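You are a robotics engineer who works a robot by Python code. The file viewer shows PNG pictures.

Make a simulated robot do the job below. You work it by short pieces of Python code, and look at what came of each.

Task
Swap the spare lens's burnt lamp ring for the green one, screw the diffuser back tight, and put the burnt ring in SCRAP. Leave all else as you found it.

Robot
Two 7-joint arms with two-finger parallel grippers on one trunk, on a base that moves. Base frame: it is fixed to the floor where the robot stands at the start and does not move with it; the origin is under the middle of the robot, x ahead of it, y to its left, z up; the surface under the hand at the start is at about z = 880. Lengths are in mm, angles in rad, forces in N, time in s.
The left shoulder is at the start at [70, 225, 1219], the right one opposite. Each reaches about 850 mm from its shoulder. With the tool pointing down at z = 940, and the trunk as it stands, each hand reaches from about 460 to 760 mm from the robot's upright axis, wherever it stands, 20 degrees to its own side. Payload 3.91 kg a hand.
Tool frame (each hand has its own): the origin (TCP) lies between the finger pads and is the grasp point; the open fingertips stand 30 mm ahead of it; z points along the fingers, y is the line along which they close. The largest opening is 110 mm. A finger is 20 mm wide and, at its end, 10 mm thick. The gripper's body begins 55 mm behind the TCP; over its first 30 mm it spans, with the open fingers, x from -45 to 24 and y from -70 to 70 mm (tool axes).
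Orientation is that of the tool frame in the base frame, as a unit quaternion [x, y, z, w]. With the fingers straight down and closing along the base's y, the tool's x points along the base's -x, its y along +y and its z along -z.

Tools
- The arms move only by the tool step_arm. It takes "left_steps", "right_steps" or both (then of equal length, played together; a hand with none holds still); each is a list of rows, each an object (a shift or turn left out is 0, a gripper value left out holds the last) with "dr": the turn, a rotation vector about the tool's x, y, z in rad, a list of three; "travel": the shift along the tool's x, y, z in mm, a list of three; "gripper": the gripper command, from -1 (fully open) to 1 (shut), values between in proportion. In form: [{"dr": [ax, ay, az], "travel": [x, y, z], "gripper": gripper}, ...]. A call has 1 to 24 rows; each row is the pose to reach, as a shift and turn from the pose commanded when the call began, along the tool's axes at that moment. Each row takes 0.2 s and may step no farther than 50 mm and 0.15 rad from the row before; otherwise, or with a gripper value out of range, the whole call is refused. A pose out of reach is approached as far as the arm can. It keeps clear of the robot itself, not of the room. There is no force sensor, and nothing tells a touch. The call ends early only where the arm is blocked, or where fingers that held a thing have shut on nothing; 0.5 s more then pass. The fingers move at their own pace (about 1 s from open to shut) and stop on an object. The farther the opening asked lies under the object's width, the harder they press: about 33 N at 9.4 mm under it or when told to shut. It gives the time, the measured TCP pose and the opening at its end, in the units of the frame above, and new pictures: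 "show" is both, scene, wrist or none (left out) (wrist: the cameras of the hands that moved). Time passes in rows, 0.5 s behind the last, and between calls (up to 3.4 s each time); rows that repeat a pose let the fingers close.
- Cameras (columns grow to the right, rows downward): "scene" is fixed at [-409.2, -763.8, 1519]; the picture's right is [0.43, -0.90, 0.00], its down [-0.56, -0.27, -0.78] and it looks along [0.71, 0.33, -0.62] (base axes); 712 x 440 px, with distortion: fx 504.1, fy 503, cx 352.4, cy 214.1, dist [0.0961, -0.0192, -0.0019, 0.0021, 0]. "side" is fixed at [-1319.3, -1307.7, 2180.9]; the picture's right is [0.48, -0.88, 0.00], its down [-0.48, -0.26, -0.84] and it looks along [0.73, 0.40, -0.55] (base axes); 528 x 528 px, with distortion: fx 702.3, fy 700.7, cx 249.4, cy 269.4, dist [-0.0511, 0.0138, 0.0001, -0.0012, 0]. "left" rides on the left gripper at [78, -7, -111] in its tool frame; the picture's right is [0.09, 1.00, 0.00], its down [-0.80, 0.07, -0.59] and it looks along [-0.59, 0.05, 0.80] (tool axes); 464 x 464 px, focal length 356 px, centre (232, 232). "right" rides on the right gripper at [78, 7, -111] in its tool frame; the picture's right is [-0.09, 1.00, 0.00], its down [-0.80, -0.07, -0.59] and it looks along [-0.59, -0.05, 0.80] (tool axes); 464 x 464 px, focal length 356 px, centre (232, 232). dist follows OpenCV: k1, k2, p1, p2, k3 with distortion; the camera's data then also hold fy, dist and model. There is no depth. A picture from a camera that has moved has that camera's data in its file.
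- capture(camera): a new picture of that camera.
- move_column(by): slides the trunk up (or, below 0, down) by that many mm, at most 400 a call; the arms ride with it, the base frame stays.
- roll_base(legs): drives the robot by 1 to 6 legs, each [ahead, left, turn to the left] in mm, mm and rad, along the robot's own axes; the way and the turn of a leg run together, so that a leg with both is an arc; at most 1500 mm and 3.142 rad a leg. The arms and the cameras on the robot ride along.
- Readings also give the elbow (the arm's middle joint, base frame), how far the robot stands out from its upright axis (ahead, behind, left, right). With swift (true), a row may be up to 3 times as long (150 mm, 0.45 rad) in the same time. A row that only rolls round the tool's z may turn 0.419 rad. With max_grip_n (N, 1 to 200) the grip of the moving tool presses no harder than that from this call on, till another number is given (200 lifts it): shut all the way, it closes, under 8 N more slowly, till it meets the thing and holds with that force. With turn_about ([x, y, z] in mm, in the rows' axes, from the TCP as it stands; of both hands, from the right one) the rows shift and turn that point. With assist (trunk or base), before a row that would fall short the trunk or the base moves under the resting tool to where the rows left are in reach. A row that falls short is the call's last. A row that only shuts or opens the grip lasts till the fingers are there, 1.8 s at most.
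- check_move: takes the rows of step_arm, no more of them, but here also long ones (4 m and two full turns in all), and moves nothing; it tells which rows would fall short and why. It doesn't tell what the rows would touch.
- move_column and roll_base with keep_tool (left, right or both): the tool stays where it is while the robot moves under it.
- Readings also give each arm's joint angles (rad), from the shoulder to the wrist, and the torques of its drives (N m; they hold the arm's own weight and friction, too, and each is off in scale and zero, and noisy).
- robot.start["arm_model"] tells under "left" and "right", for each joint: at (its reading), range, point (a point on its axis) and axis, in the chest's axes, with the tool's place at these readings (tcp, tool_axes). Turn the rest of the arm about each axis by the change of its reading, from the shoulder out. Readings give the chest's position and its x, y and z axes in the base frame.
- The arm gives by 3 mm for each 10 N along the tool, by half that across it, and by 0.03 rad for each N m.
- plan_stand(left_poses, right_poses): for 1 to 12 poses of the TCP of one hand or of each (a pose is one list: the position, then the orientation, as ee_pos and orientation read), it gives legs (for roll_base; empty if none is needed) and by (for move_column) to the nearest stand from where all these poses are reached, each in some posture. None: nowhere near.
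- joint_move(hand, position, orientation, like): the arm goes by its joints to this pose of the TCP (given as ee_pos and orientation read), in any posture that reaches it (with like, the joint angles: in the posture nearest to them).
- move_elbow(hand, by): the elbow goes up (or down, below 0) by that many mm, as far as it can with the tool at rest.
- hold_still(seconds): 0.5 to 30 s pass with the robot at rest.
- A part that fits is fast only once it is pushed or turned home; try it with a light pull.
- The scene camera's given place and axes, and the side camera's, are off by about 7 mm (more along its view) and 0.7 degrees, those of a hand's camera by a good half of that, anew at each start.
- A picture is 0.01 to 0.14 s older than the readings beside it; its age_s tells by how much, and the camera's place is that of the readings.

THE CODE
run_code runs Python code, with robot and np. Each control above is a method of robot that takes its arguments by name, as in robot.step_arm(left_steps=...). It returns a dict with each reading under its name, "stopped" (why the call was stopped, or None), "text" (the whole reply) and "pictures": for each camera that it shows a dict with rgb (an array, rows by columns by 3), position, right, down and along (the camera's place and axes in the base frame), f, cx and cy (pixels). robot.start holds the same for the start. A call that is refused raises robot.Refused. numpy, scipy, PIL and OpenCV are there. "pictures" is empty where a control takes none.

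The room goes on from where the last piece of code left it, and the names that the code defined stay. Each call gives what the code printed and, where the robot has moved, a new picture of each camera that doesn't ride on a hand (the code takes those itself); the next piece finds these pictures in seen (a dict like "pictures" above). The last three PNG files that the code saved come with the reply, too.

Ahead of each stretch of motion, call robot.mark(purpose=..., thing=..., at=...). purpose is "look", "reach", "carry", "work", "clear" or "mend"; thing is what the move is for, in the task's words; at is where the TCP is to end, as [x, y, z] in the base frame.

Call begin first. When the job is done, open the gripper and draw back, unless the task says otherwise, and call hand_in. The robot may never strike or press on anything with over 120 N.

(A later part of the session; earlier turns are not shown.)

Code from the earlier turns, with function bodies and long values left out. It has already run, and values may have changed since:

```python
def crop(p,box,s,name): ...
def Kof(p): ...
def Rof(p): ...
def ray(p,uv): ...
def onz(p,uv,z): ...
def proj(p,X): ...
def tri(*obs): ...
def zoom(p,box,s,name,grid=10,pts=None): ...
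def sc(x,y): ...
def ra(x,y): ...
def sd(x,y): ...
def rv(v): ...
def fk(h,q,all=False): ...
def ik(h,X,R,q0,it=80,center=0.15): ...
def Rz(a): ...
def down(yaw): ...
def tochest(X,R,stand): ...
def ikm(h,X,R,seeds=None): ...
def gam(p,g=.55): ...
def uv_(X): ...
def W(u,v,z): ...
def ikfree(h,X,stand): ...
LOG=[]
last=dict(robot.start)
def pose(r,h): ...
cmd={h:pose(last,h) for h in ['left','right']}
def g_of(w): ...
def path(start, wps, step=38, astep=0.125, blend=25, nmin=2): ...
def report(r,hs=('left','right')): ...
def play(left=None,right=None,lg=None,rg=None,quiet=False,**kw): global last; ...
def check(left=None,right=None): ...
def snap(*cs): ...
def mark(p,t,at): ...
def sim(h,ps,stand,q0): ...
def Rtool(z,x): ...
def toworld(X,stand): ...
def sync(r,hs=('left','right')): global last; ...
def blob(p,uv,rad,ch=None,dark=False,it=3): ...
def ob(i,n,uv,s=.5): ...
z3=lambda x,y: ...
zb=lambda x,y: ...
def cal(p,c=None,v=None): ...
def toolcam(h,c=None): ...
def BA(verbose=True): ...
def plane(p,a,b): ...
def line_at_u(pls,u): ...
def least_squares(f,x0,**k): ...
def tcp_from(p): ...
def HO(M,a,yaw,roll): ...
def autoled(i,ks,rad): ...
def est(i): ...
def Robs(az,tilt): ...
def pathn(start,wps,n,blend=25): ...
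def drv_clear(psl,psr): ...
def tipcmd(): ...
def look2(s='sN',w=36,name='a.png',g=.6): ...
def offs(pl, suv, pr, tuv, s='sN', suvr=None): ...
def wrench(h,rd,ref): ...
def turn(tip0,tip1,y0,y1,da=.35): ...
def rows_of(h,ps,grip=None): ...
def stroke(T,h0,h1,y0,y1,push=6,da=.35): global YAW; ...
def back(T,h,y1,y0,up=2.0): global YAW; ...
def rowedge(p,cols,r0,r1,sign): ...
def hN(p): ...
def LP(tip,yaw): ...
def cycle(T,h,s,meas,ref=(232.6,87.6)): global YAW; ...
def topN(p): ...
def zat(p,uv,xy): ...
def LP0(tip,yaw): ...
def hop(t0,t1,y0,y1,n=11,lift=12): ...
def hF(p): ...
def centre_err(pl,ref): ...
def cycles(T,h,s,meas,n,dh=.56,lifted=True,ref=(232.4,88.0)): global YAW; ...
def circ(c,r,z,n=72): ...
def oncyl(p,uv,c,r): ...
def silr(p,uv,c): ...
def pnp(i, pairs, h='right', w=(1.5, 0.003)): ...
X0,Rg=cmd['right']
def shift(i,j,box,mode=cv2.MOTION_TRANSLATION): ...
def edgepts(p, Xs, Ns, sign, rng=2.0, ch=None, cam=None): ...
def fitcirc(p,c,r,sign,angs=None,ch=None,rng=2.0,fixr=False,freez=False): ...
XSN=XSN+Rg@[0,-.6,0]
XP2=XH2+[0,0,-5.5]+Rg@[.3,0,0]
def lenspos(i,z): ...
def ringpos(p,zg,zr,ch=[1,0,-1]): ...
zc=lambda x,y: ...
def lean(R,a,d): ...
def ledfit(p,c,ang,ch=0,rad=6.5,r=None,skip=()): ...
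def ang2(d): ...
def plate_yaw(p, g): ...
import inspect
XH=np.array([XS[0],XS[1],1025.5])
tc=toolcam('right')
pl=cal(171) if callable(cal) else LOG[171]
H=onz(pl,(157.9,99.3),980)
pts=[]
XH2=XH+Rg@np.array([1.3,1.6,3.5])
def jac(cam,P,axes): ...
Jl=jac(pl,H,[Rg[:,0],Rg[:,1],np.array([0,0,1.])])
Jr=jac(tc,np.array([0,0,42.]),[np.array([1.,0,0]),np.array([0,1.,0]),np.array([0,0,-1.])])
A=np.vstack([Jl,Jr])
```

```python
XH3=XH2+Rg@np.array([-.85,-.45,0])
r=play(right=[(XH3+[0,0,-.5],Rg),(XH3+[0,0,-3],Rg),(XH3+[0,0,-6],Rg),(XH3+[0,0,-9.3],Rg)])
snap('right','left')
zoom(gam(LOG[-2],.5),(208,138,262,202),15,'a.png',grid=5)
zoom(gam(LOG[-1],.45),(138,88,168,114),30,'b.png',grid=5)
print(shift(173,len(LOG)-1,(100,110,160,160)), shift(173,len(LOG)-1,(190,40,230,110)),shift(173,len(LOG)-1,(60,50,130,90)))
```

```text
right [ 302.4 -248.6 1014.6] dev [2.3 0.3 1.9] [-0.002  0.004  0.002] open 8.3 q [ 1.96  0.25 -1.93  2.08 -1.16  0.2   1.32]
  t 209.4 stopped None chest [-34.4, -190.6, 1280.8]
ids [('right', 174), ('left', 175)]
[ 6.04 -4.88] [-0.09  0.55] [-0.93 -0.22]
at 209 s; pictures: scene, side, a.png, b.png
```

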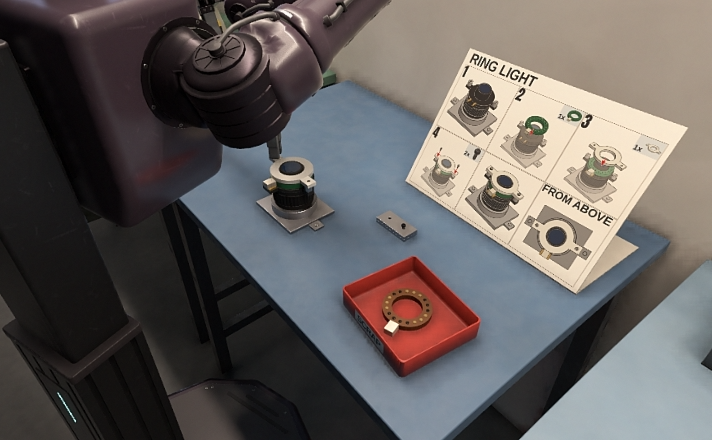

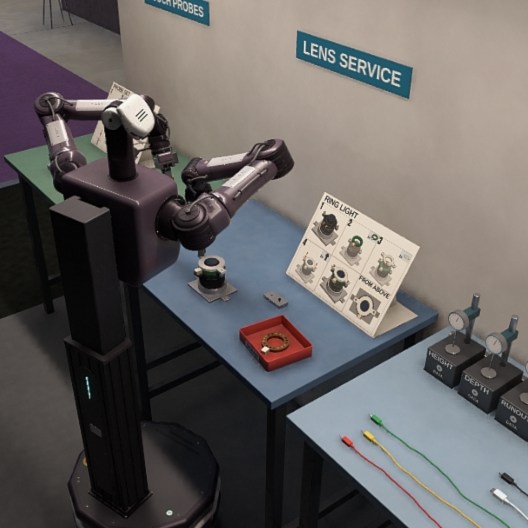

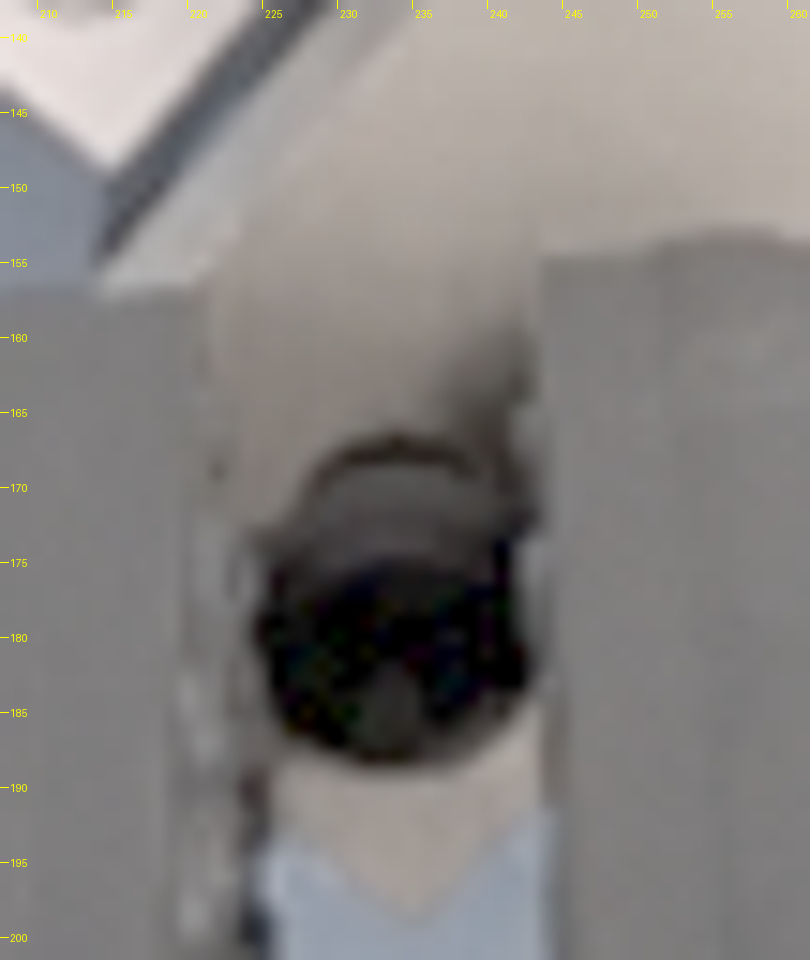

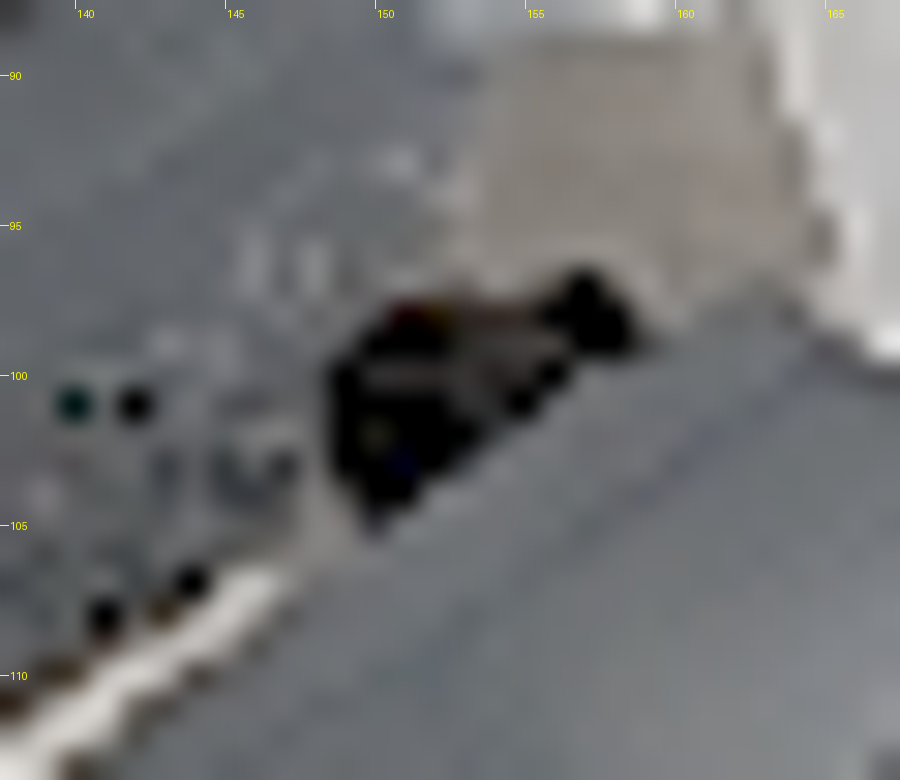

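```python
print([(q['id'],q['cam']) for q in LOG[100:112]])
zoom(gam(LOG[107],.45),(128,78,188,124),15,'a.png',grid=5)
zoom(gam(LOG[175],.45),(128,78,188,124),15,'b.png',grid=5)
print('base',shift(107,175,(190,40,230,110)),'fingers',shift(107,175,(100,110,160,160)))
print(wrench('right',LOG[174]['read'],LOG[172]['read']))
zoom(gam(LOG[106],.5),(208,138,262,202),15,'c.png',grid=5)
```

```text
[(100, 'left'), (101, 'right'), (102, 'left'), (103, 'right'), (104, 'left'), (105, 'right'), (106, 'right'), (107, 'left'), (108, 'right'), (109, 'left'), (110, 'right'), (111, 'scene')]
base [0.03 0.2 ] fingers [ 0.19 -0.13]
Traceback (most recent call last):
  File "code104", line 6, in <module>
    print(wrench('right',LOG[174]['read'],LOG[172]['read']))
          ~~~~~~^^^^^^^^^^^^^^^^^^^^^^^^^^^^^^^^^^^^^^^^^^^
  File "code33", line 3, in wrench
    J,_,_=jac(h,rd[h+'_joint angles']);J[:3]/=1000
          ~~~^^^^^^^^^^^^^^^^^^^^^^^^^
TypeError: jac() missing 1 required positional argument: 'axes'
at 209 s; pictures: a.png, b.png
```

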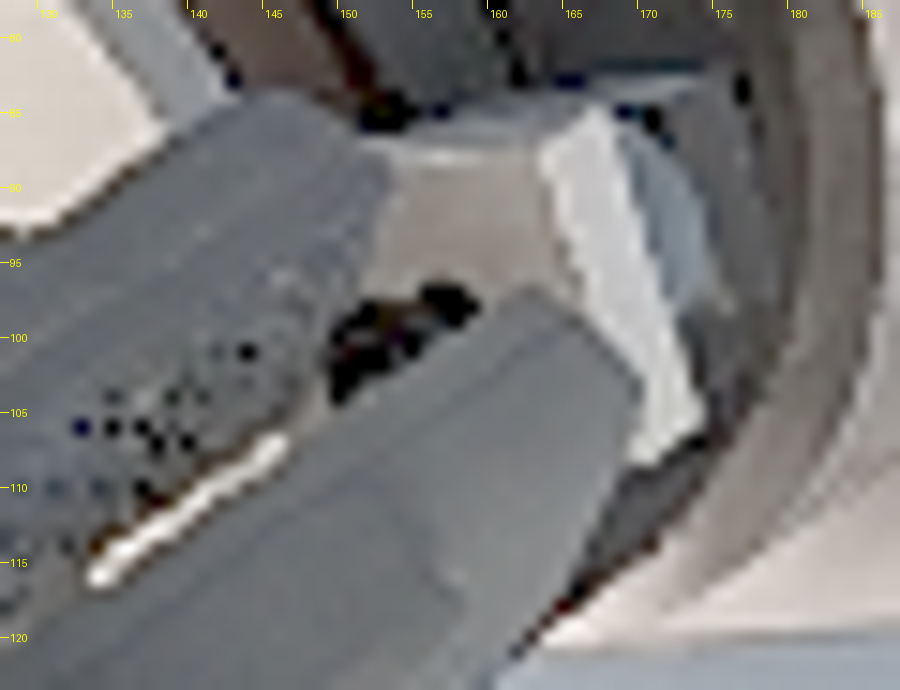

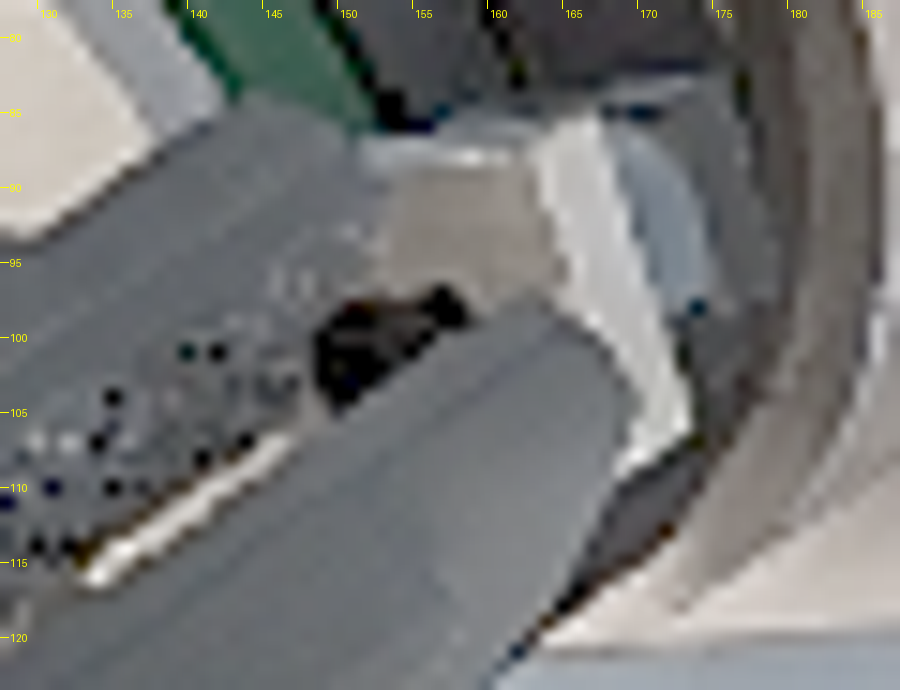

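```python
pjac=jac
import dis
print([n for n in ('fk','ik','FK') if n in globals()])
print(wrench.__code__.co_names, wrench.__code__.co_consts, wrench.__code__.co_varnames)
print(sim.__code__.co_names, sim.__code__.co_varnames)
mark('clear','far diffuser screw',cmd['right'][0]+[0,0,25])
r=play(right=[cmd['right']],rg=20)
snap('right','left')
zoom(gam(LOG[-2],.5),(203,138,267,212),12,'a.png',grid=5)
zoom(gam(LOG[-1],.45),(128,78,188,124),15,'b.png',grid=5)
zoom(gam(LOG[105],.5),(203,138,267,212),12,'c.png',grid=5)
```

```text
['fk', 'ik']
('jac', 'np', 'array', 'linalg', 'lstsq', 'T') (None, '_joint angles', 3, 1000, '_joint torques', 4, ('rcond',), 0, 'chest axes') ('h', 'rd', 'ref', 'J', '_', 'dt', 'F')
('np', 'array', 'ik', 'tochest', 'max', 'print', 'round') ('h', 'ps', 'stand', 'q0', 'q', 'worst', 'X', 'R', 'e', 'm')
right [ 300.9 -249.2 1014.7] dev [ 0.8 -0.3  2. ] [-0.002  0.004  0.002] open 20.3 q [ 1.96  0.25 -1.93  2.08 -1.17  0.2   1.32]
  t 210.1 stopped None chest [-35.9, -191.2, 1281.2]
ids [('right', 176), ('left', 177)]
at 210 s; pictures: scene, side, a.png, b.png, c.png
```

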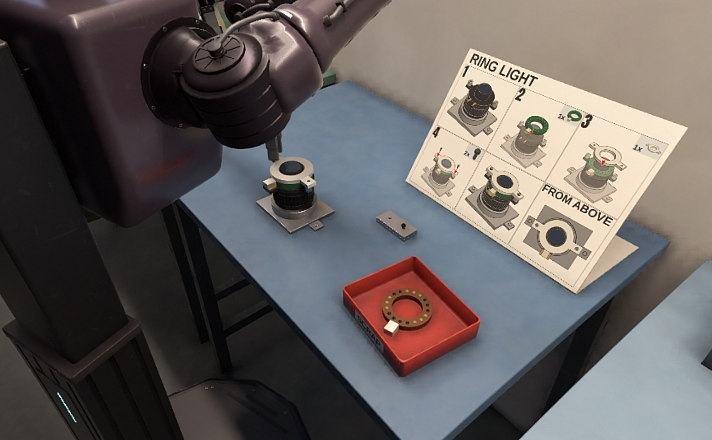

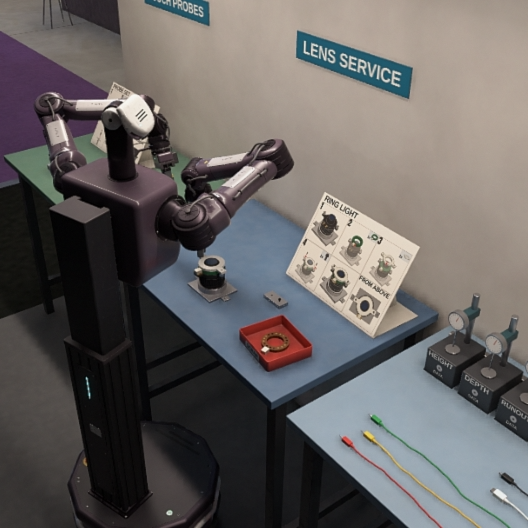

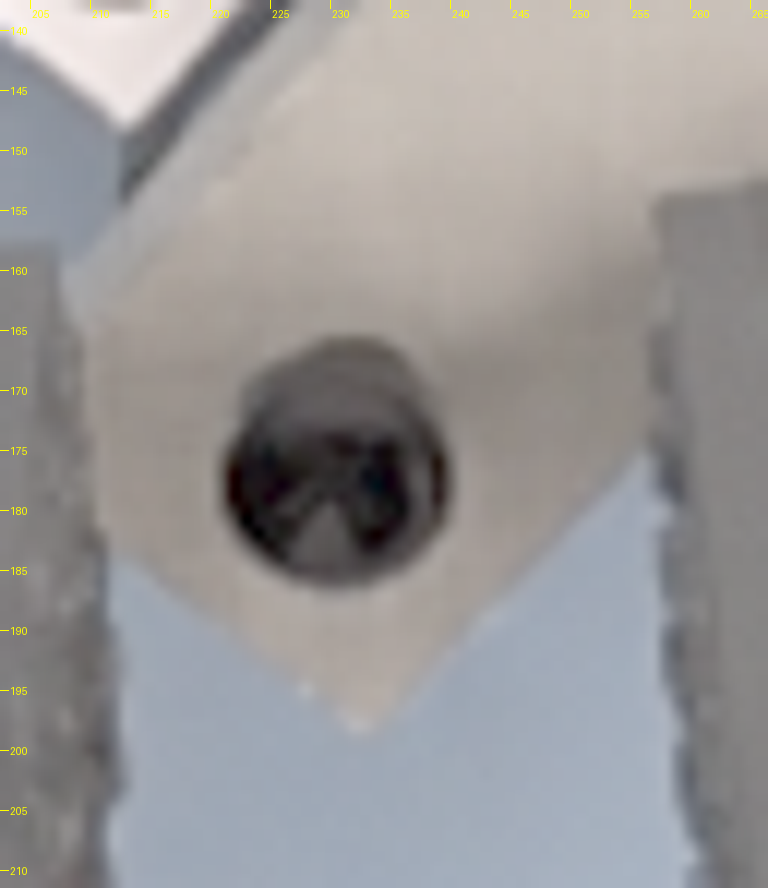

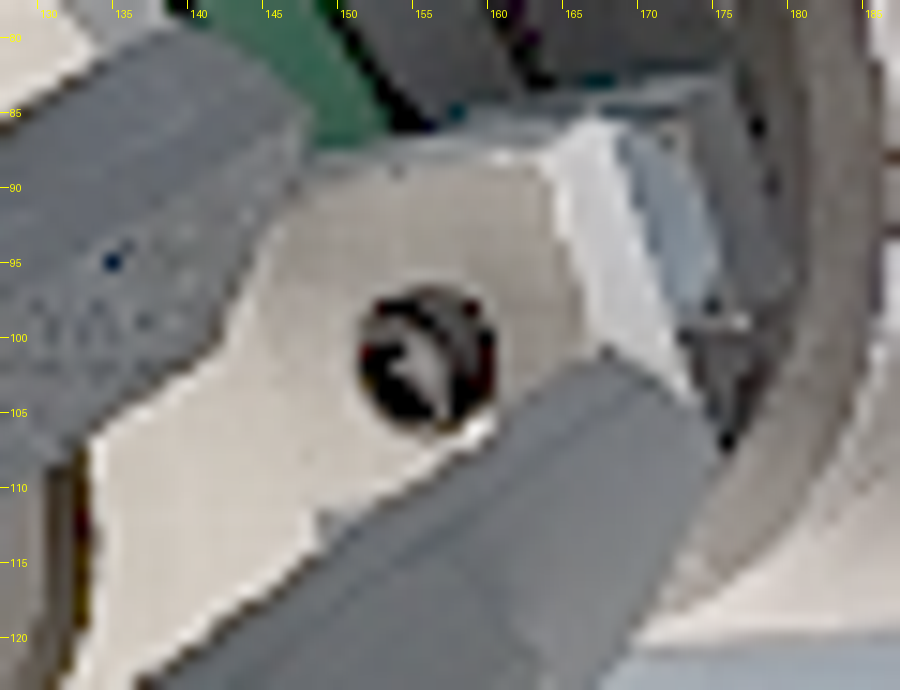

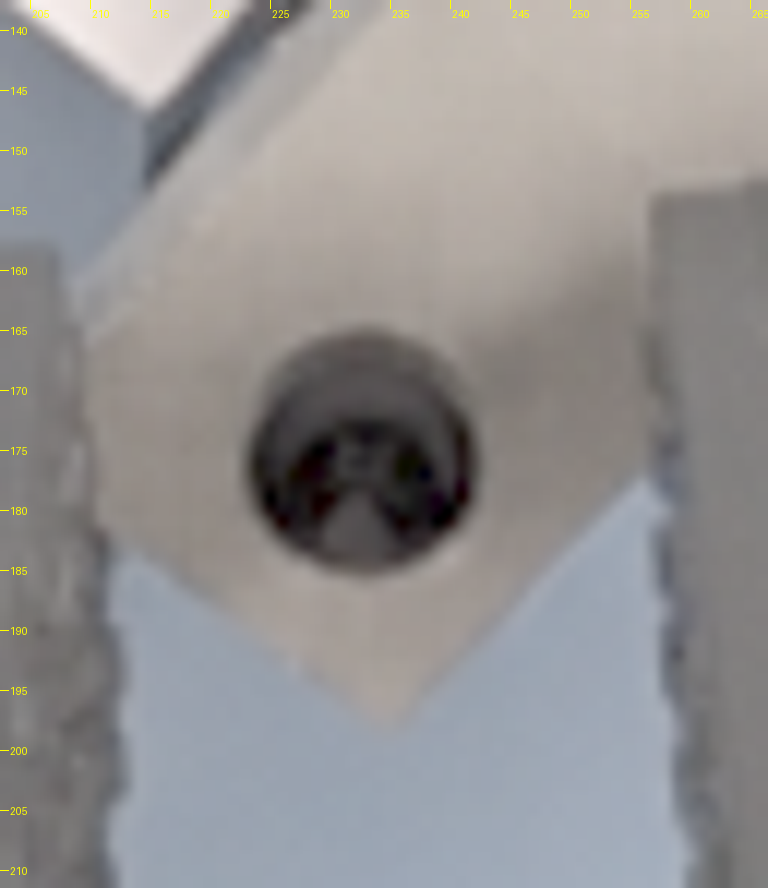

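```python
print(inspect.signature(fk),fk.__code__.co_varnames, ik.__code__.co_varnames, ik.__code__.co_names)
o=fk('left',last['left_joint angles']); print([np.shape(a) for a in o])
X0=cmd['right'][0]
XQ2=np.array([XP2[0]-.3,XP2[1]+.3,926.9])
wps=[(X0+[0,0,22],Rg),(np.array([302.,-400,1028]),Rg),(XQ2+[0,8,45],Rg),(XQ2+[0,0,12],Rg)]
ps=path(cmd['right'],wps,blend=12)
ps=[(X0+[0,0,12],Rg)]+ps
for q in ps: print(np.round(q[0],1))
mark('reach','near diffuser screw',XQ2)
r=play(right=ps)
snap('right','left')
zoom(gam(LOG[-2],.6),(183,118,287,222),8,'a.png',grid=10)
zoom(gam(LOG[-1],.6),(50,40,200,160),6,'b.png',grid=10)
```

```text
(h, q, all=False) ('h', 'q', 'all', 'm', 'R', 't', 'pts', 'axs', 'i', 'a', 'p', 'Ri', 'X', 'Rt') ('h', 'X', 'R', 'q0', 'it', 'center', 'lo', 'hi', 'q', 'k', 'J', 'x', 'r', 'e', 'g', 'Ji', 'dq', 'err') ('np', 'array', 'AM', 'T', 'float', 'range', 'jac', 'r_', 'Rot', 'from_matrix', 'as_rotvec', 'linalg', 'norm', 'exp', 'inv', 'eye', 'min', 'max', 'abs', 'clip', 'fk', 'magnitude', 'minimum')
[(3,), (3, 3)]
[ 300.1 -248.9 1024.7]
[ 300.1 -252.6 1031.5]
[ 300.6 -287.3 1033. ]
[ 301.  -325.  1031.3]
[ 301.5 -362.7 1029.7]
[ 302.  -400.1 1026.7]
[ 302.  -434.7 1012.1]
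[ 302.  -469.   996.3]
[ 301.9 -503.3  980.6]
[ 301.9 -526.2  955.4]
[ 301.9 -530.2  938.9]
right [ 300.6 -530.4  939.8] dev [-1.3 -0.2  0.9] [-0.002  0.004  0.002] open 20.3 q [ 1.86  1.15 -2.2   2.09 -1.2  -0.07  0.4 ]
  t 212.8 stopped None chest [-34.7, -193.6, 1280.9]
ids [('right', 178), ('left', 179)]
at 213 s; pictures: scene, side, a.png, b.png
```

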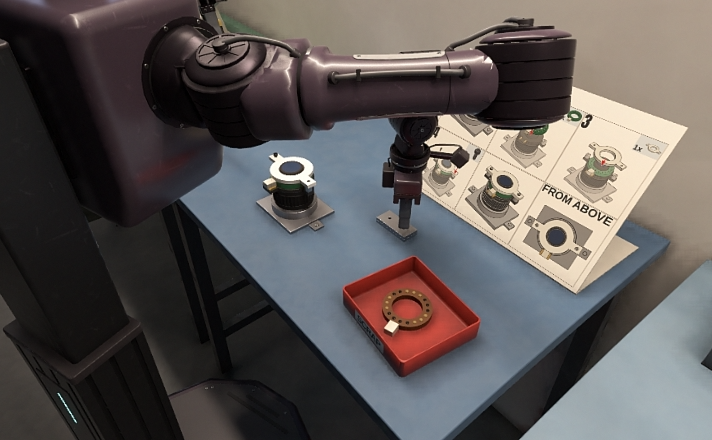

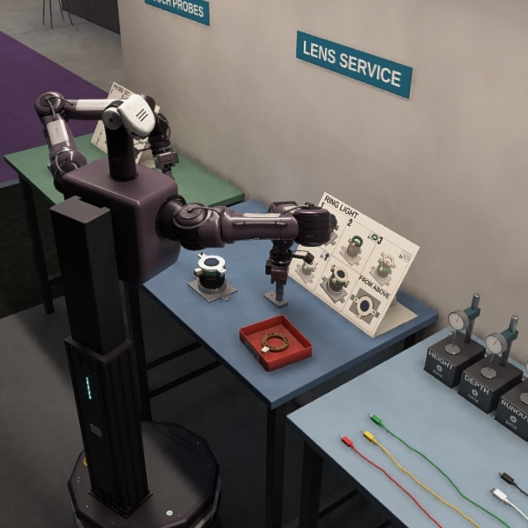

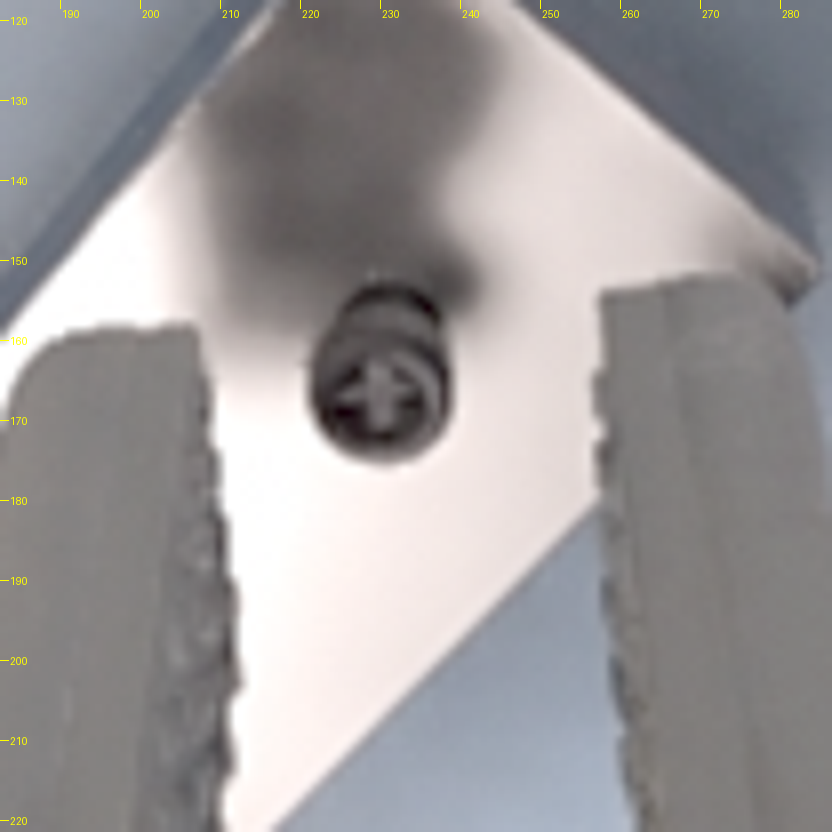

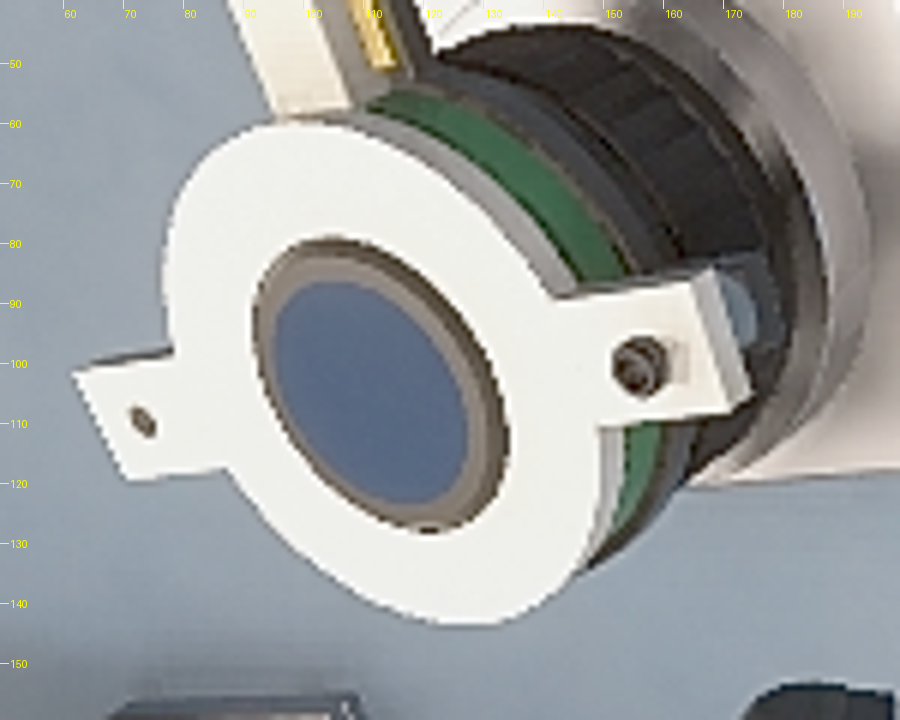

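```python
def jac(h,q):
    from scipy.spatial.transform import Rotation as Rot
    q=np.array(q,float); x,R=fk(h,q); J=np.zeros((6,7))
    for i in range(7):
        d=q.copy(); d[i]+=1e-5; x2,R2=fk(h,d)
        J[:3,i]=(x2-x)/1e-5; J[3:,i]=Rot.from_matrix(R2@R.T).as_rotvec()/1e-5
    return J,x,R
hd=onz(tc,(230.4,168.1),37.5); print(hd)
XQ2=cmd['right'][0]+Rg@np.array([hd[0]-0.0,hd[1]*.9,12.0])
mark('reach','near diffuser screw',XQ2)
r=play(right=[(XQ2+[0,0,5],Rg),(XQ2,Rg)])
snap('right')
zoom(gam(LOG[-1],.6),(203,138,267,212),12,'a.png',grid=5)
zoom(gam(LOG[167],.6),(203,138,267,212),12,'b.png',grid=5)
```

```text
[-0.148 -1.586 37.5  ]
right [ 301.7 -529.7  929. ] dev [-1.5 -0.1  2.1] [0.001 0.002 0.   ] open 20.3 q [ 1.83  1.13 -2.2   2.07 -1.17 -0.09  0.4 ]
  t 214.1 stopped None chest [-34.8, -193.9, 1280.7]
ids [('right', 180)]
at 214 s; pictures: scene, side, a.png, b.png
```

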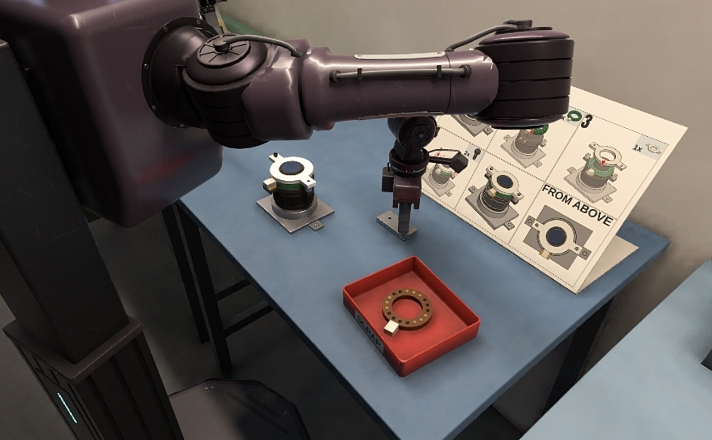

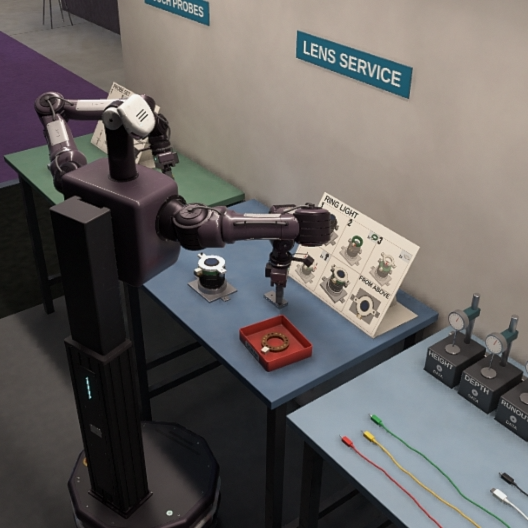

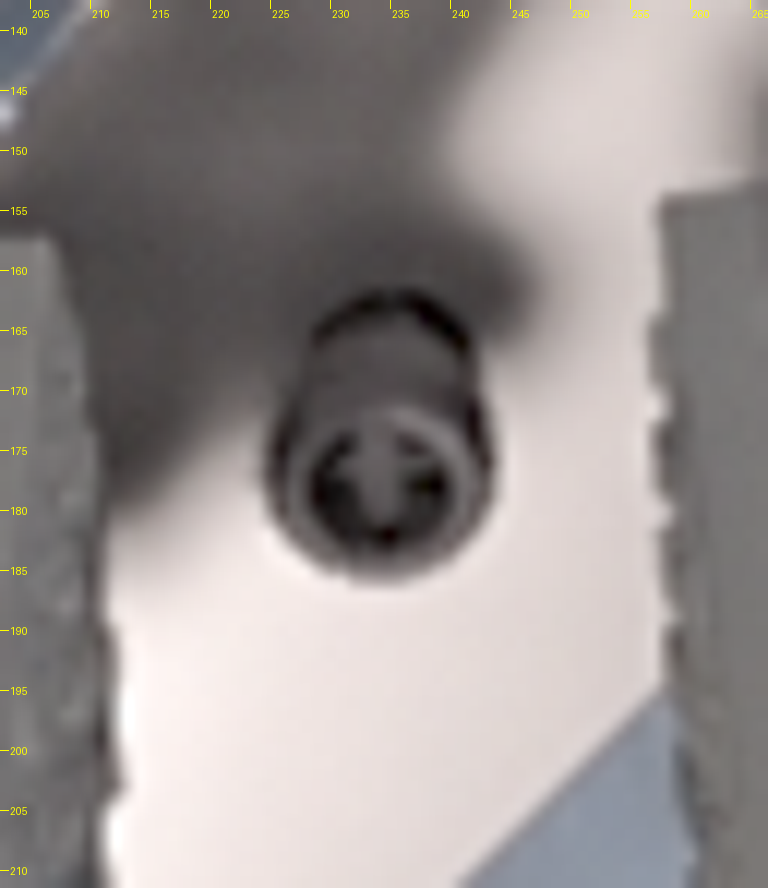

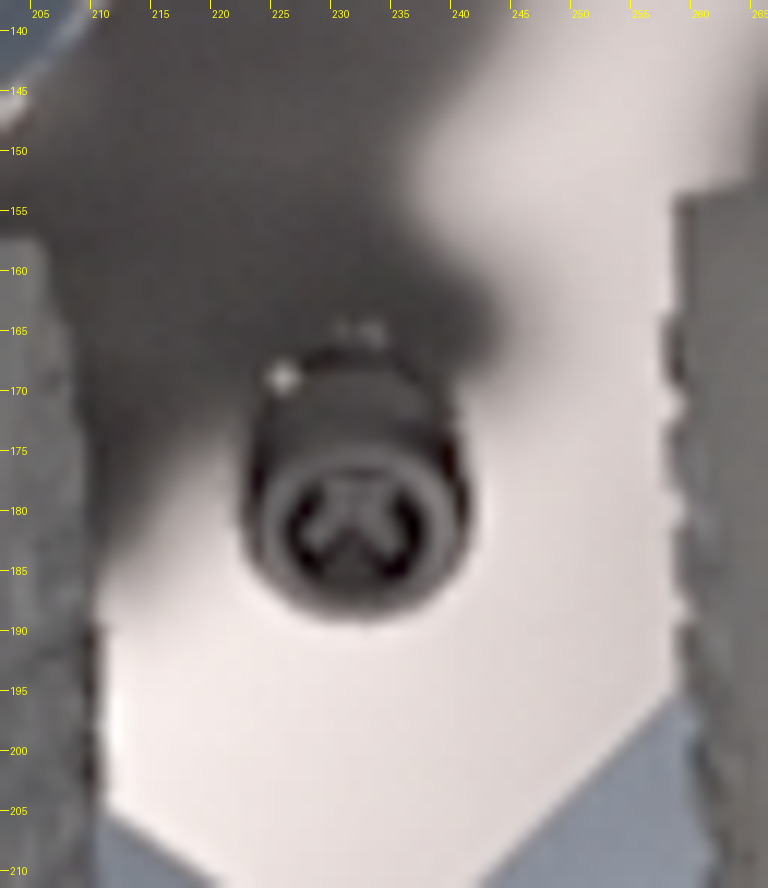

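```python
XQ2=XQ2+[0,0,-1.0]
r=play(right=[(XQ2,Rg),(XQ2,Rg)],rg=0,max_grip_n=11)
print(r['right_opening'])
snap('right')
zoom(gam(LOG[-1],.6),(203,138,267,212),12,'a.png',grid=5)
```

```text
right [ 304.5 -529.5  926.9] dev [1.3 0.1 1. ] [0.002 0.006 0.002] open 8.5 q [ 1.83  1.13 -2.2   2.06 -1.17 -0.08  0.4 ]
  t 215.2 stopped None chest [-34.9, -193.8, 1280.7]
8.5
ids [('right', 181)]
at 215 s; pictures: scene, side, a.png
```

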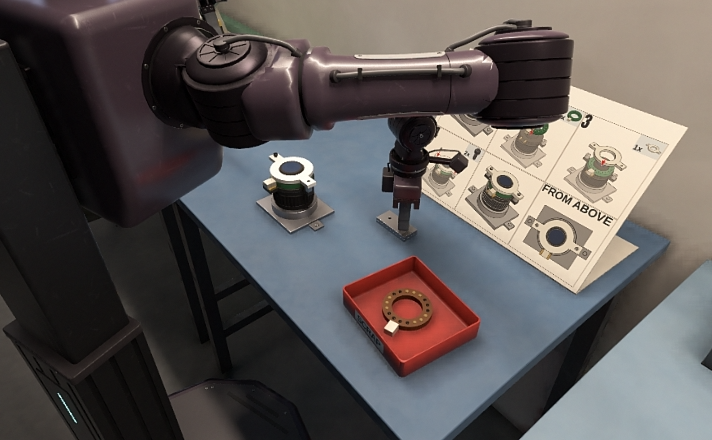

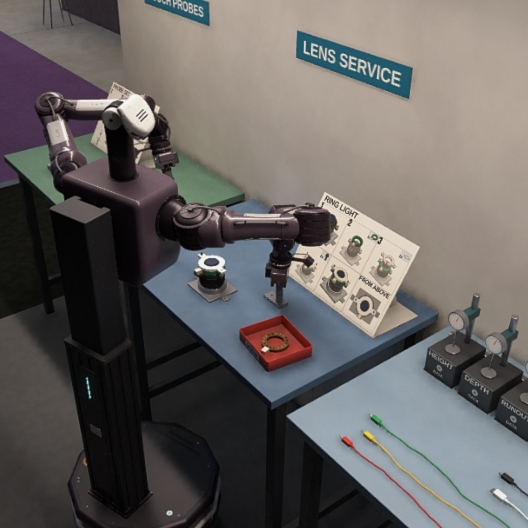

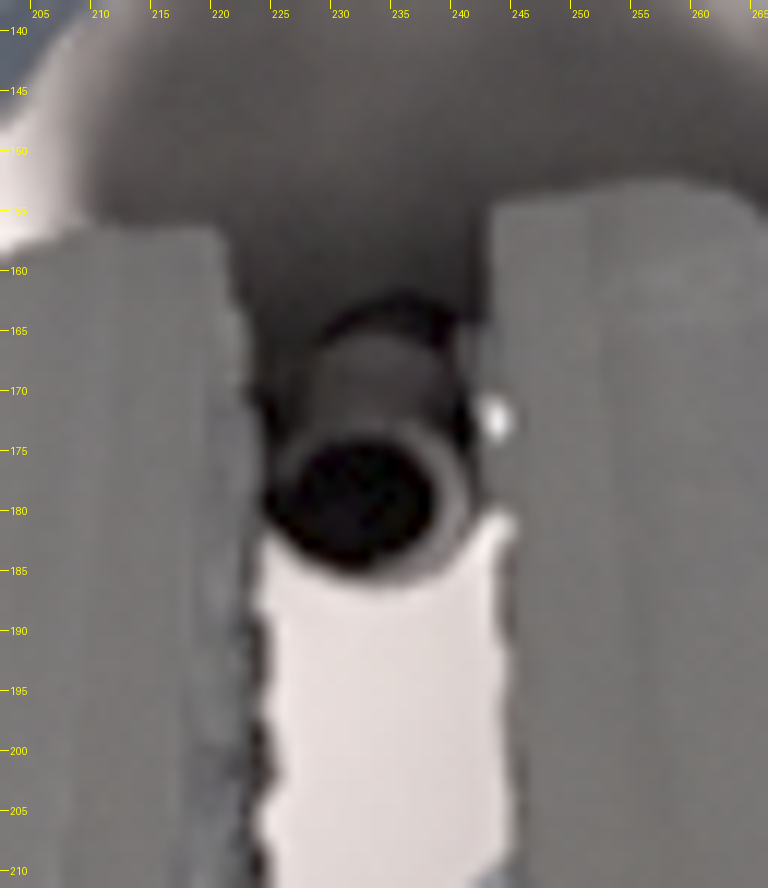

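```python
XH=np.array([XSN[0]-.8,XSN[1]-.8,1025.0])
ps=[(XQ2+[0,0,6],Rg),(XQ2+[0,0,16],Rg),(XQ2+[0,1,31],Rg)]
ps+=path(ps[-1],[(np.array([285.,-470,1025]),Rg),(np.array([259,-368,1038.]),Rg),(XH,Rg)],blend=25,step=34)
for q in ps: print(np.round(q[0],1))
mark('carry','near diffuser screw',XSN)
r=play(right=ps)
snap('right','left')
zoom(gam(LOG[-2],.5),(218,148,252,192),24,'a.png',grid=5)
zoom(gam(LOG[-1],.45),(48,93,88,128),24,'b.png',grid=5)
```

```text
[ 303.2 -529.6  931.9]
[ 303.2 -529.6  941.9]
[ 303.2 -528.6  956.9]
[ 299.5 -516.6  970.8]
[ 293.3 -496.6  994.1]
[ 286.9 -475.7 1015.6]
[ 279.8 -449.7 1027.3]
[ 272.2 -419.8 1031.4]
[ 264.5 -389.8 1035. ]
[ 257.1 -361.3 1032.5]
[ 253.9 -350.  1025. ]
right [ 255.9 -349.2 1025.7] dev [2.  0.8 0.7] [0.004 0.002 0.   ] open 8.4 q [ 2.01  0.65 -1.97  2.4  -1.23  0.15  1.22]
  t 218.6 stopped None chest [-35.5, -192.4, 1281.1]
ids [('right', 182), ('left', 183)]
at 219 s; pictures: scene, side, a.png, b.png
```

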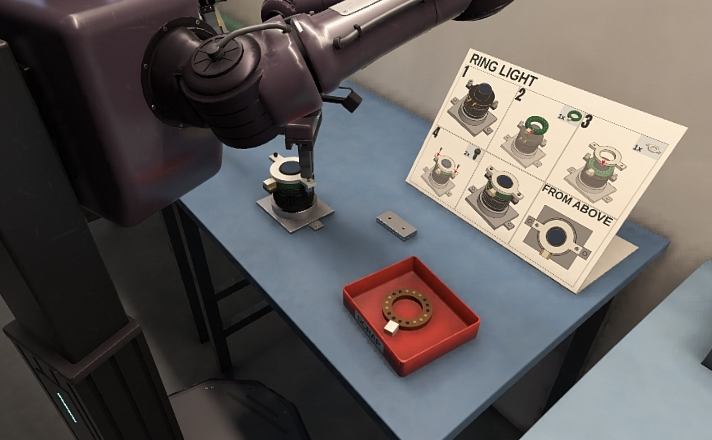

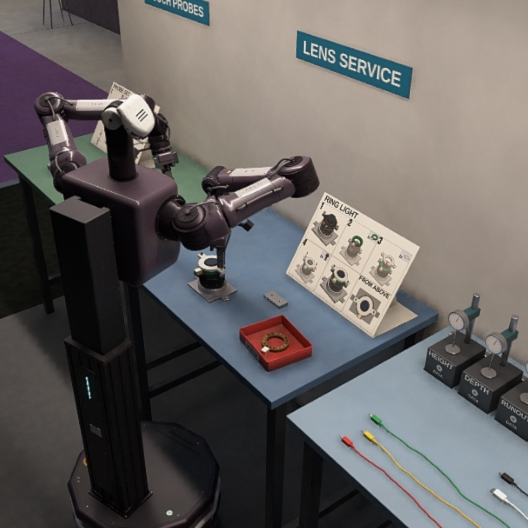

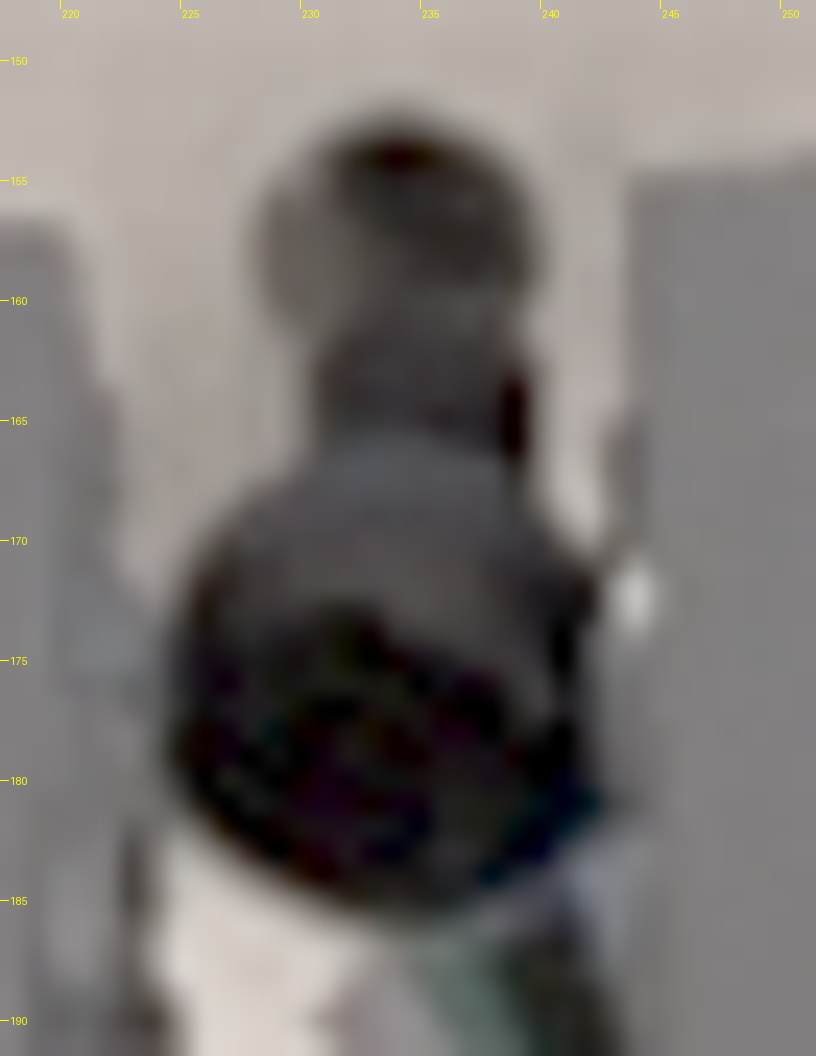

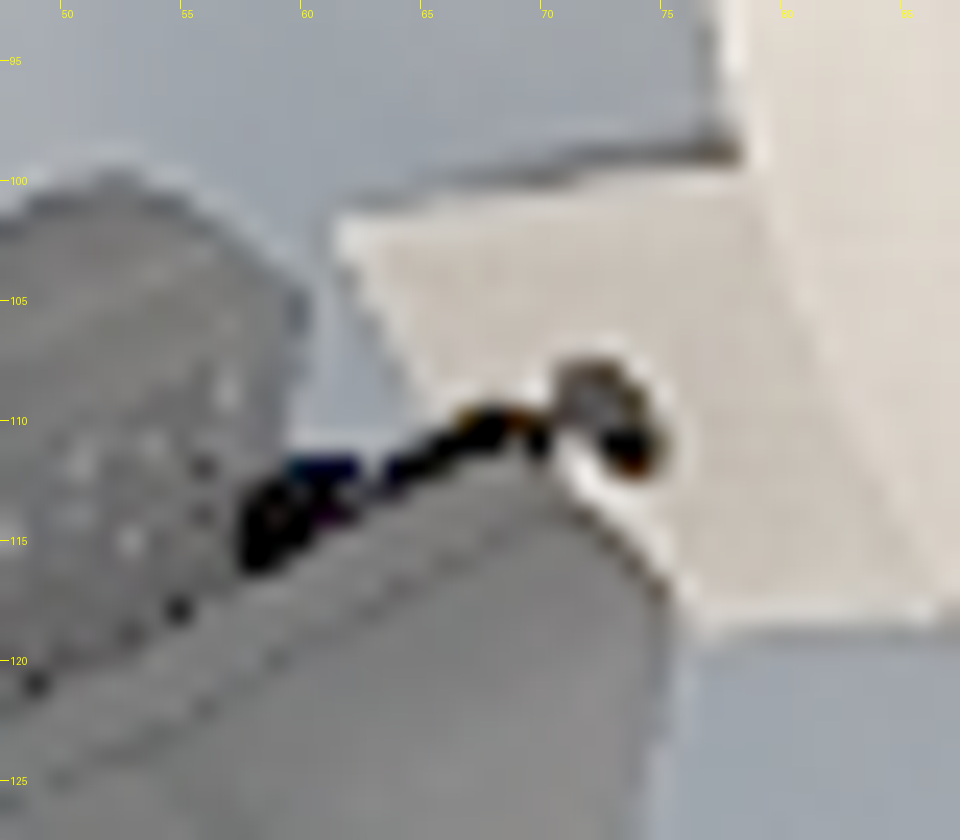

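```python
pl=cal(183); H=onz(pl,(72.8,110.0),980)
Jl=pjac(pl,H,[Rg[:,0],Rg[:,1],np.array([0,0,1.])])
A=np.vstack([Jl,Jr])
b=np.array([68.8-72.8,111.3-110.0,235.2-234.0,163.3-158.0])
s=np.linalg.lstsq(A,b,rcond=None)[0]; print(H,s,A@s-b)
```

```text
[ 254.96  -351.111  980.   ] [-0.182  0.584  5.523] [0.103 0.117 0.074 0.027]
at 219 s; pictures: none, as the robot has not moved
```

```python
XH2=XH+Rg@np.array([.1,-.2,4.2])
r=play(right=[(XH2,Rg)])
snap('right','left')
zoom(gam(LOG[-2],.5),(218,148,252,192),24,'a.png',grid=5)
zoom(gam(LOG[-1],.45),(48,93,88,128),24,'b.png',grid=5)
```

```text
right [ 254.8 -350.2 1022. ] dev [ 0.7 -0.1  1.2] [0.005 0.004 0.   ] open 8.4 q [ 2.    0.65 -1.98  2.39 -1.23  0.14  1.22]
  t 219.3 stopped None chest [-35.4, -192.4, 1281.1]
ids [('right', 184), ('left', 185)]
at 219 s; pictures: scene, side, a.png, b.png
```

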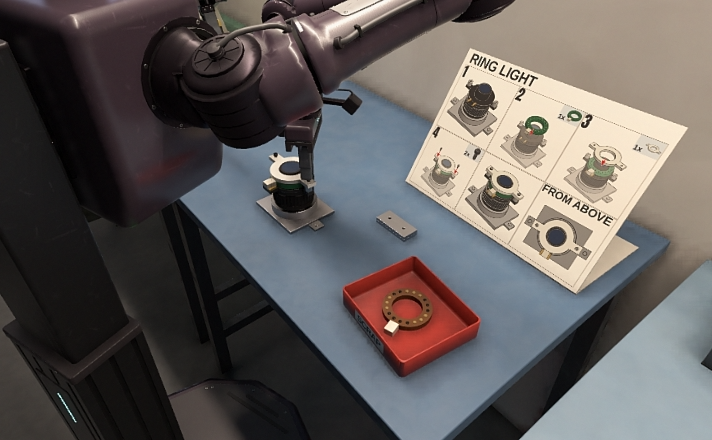

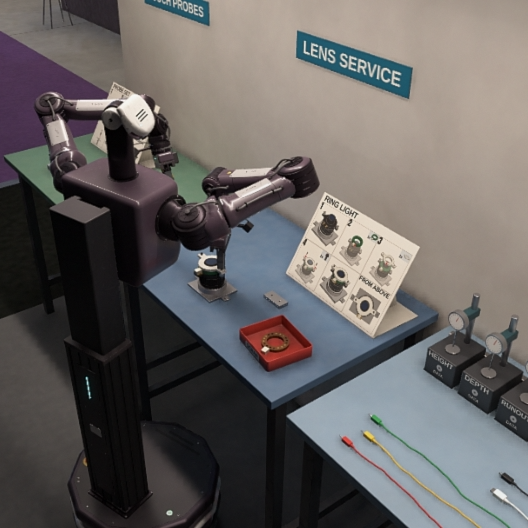

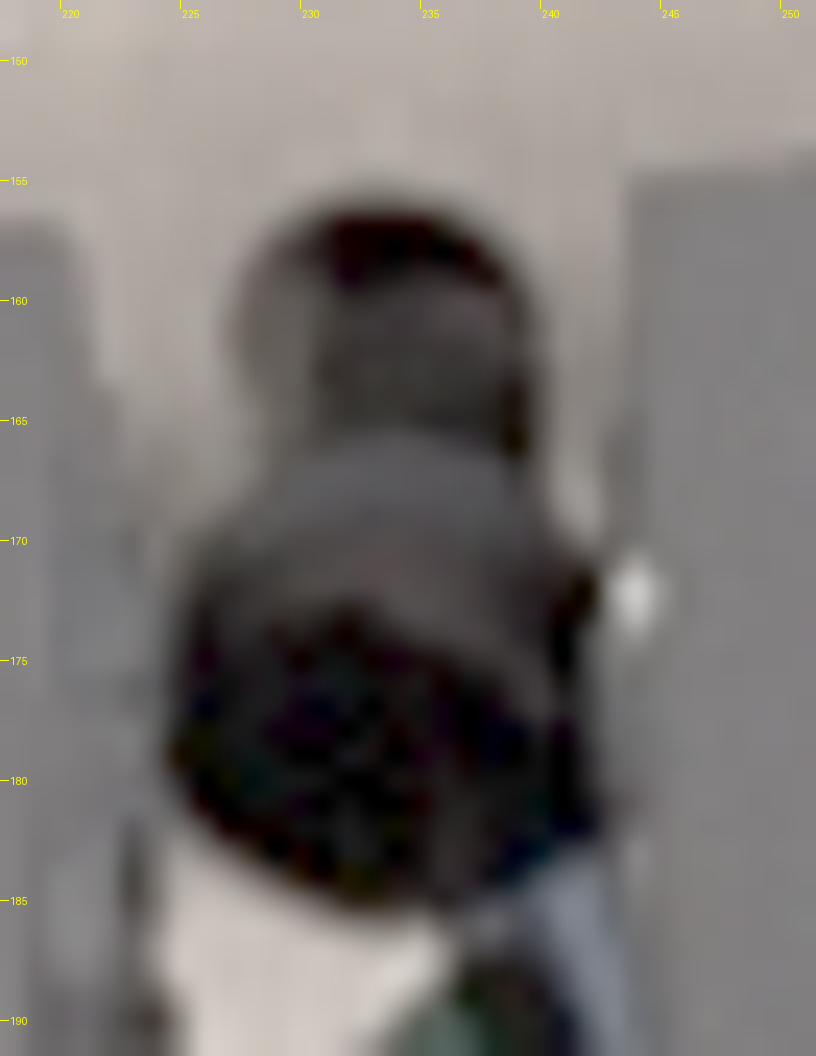

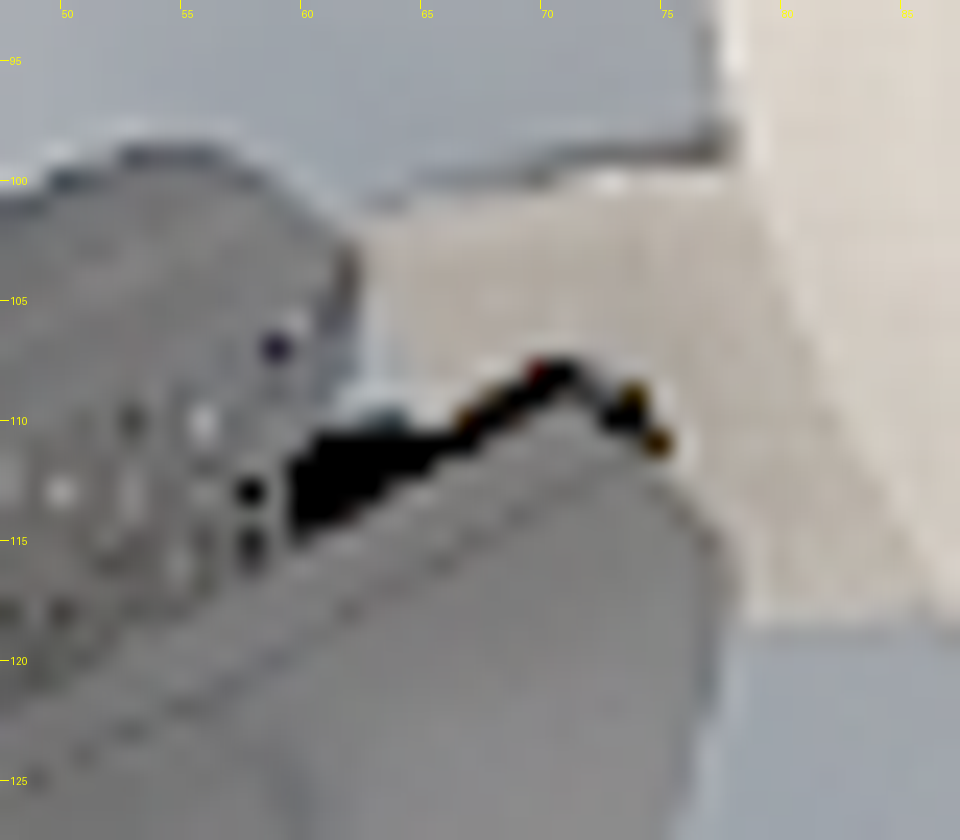

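```python
XH3=XH2+Rg@np.array([.25,-.45,0])
r=play(right=[(XH3+[0,0,-1],Rg),(XH3+[0,0,-3.5],Rg),(XH3+[0,0,-6.3],Rg),(XH3+[0,0,-9.0],Rg)])
snap('right','left')
zoom(gam(LOG[-2],.5),(208,138,262,202),15,'a.png',grid=5)
zoom(gam(LOG[-1],.45),(48,93,88,128),24,'b.png',grid=5)
print(np.round(wrench('right',LOG[-2]['read'],LOG[184]['read']),1))
print([(q['id'],np.round(q['cmd']['right'][0][2],1),q['read']['right_opening']) for q in LOG if q['cam']=='right' and np.linalg.norm(q['cmd']['right'][0][:2]-XSN[:2])<4])
```

```text
right [ 255.1 -349.8 1011.2] dev [ 0.5  0.3 -0.6] [0.005 0.004 0.   ] open 8.4 q [ 2.    0.64 -2.01  2.38 -1.2   0.11  1.21]
  t 220.4 stopped None chest [-35.9, -192.2, 1281.4]
ids [('right', 186), ('left', 187)]
[[ 0.1  0.7  0.2]
 [-0.2 -0.1  0. ]]
[(117, np.float64(1012.3), 18.1), (119, np.float64(1036.3), 8.3), (182, np.float64(1025.0), 8.4), (184, np.float64(1020.8), 8.4), (186, np.float64(1011.8), 8.4)]
at 220 s; pictures: scene, side, a.png, b.png
```

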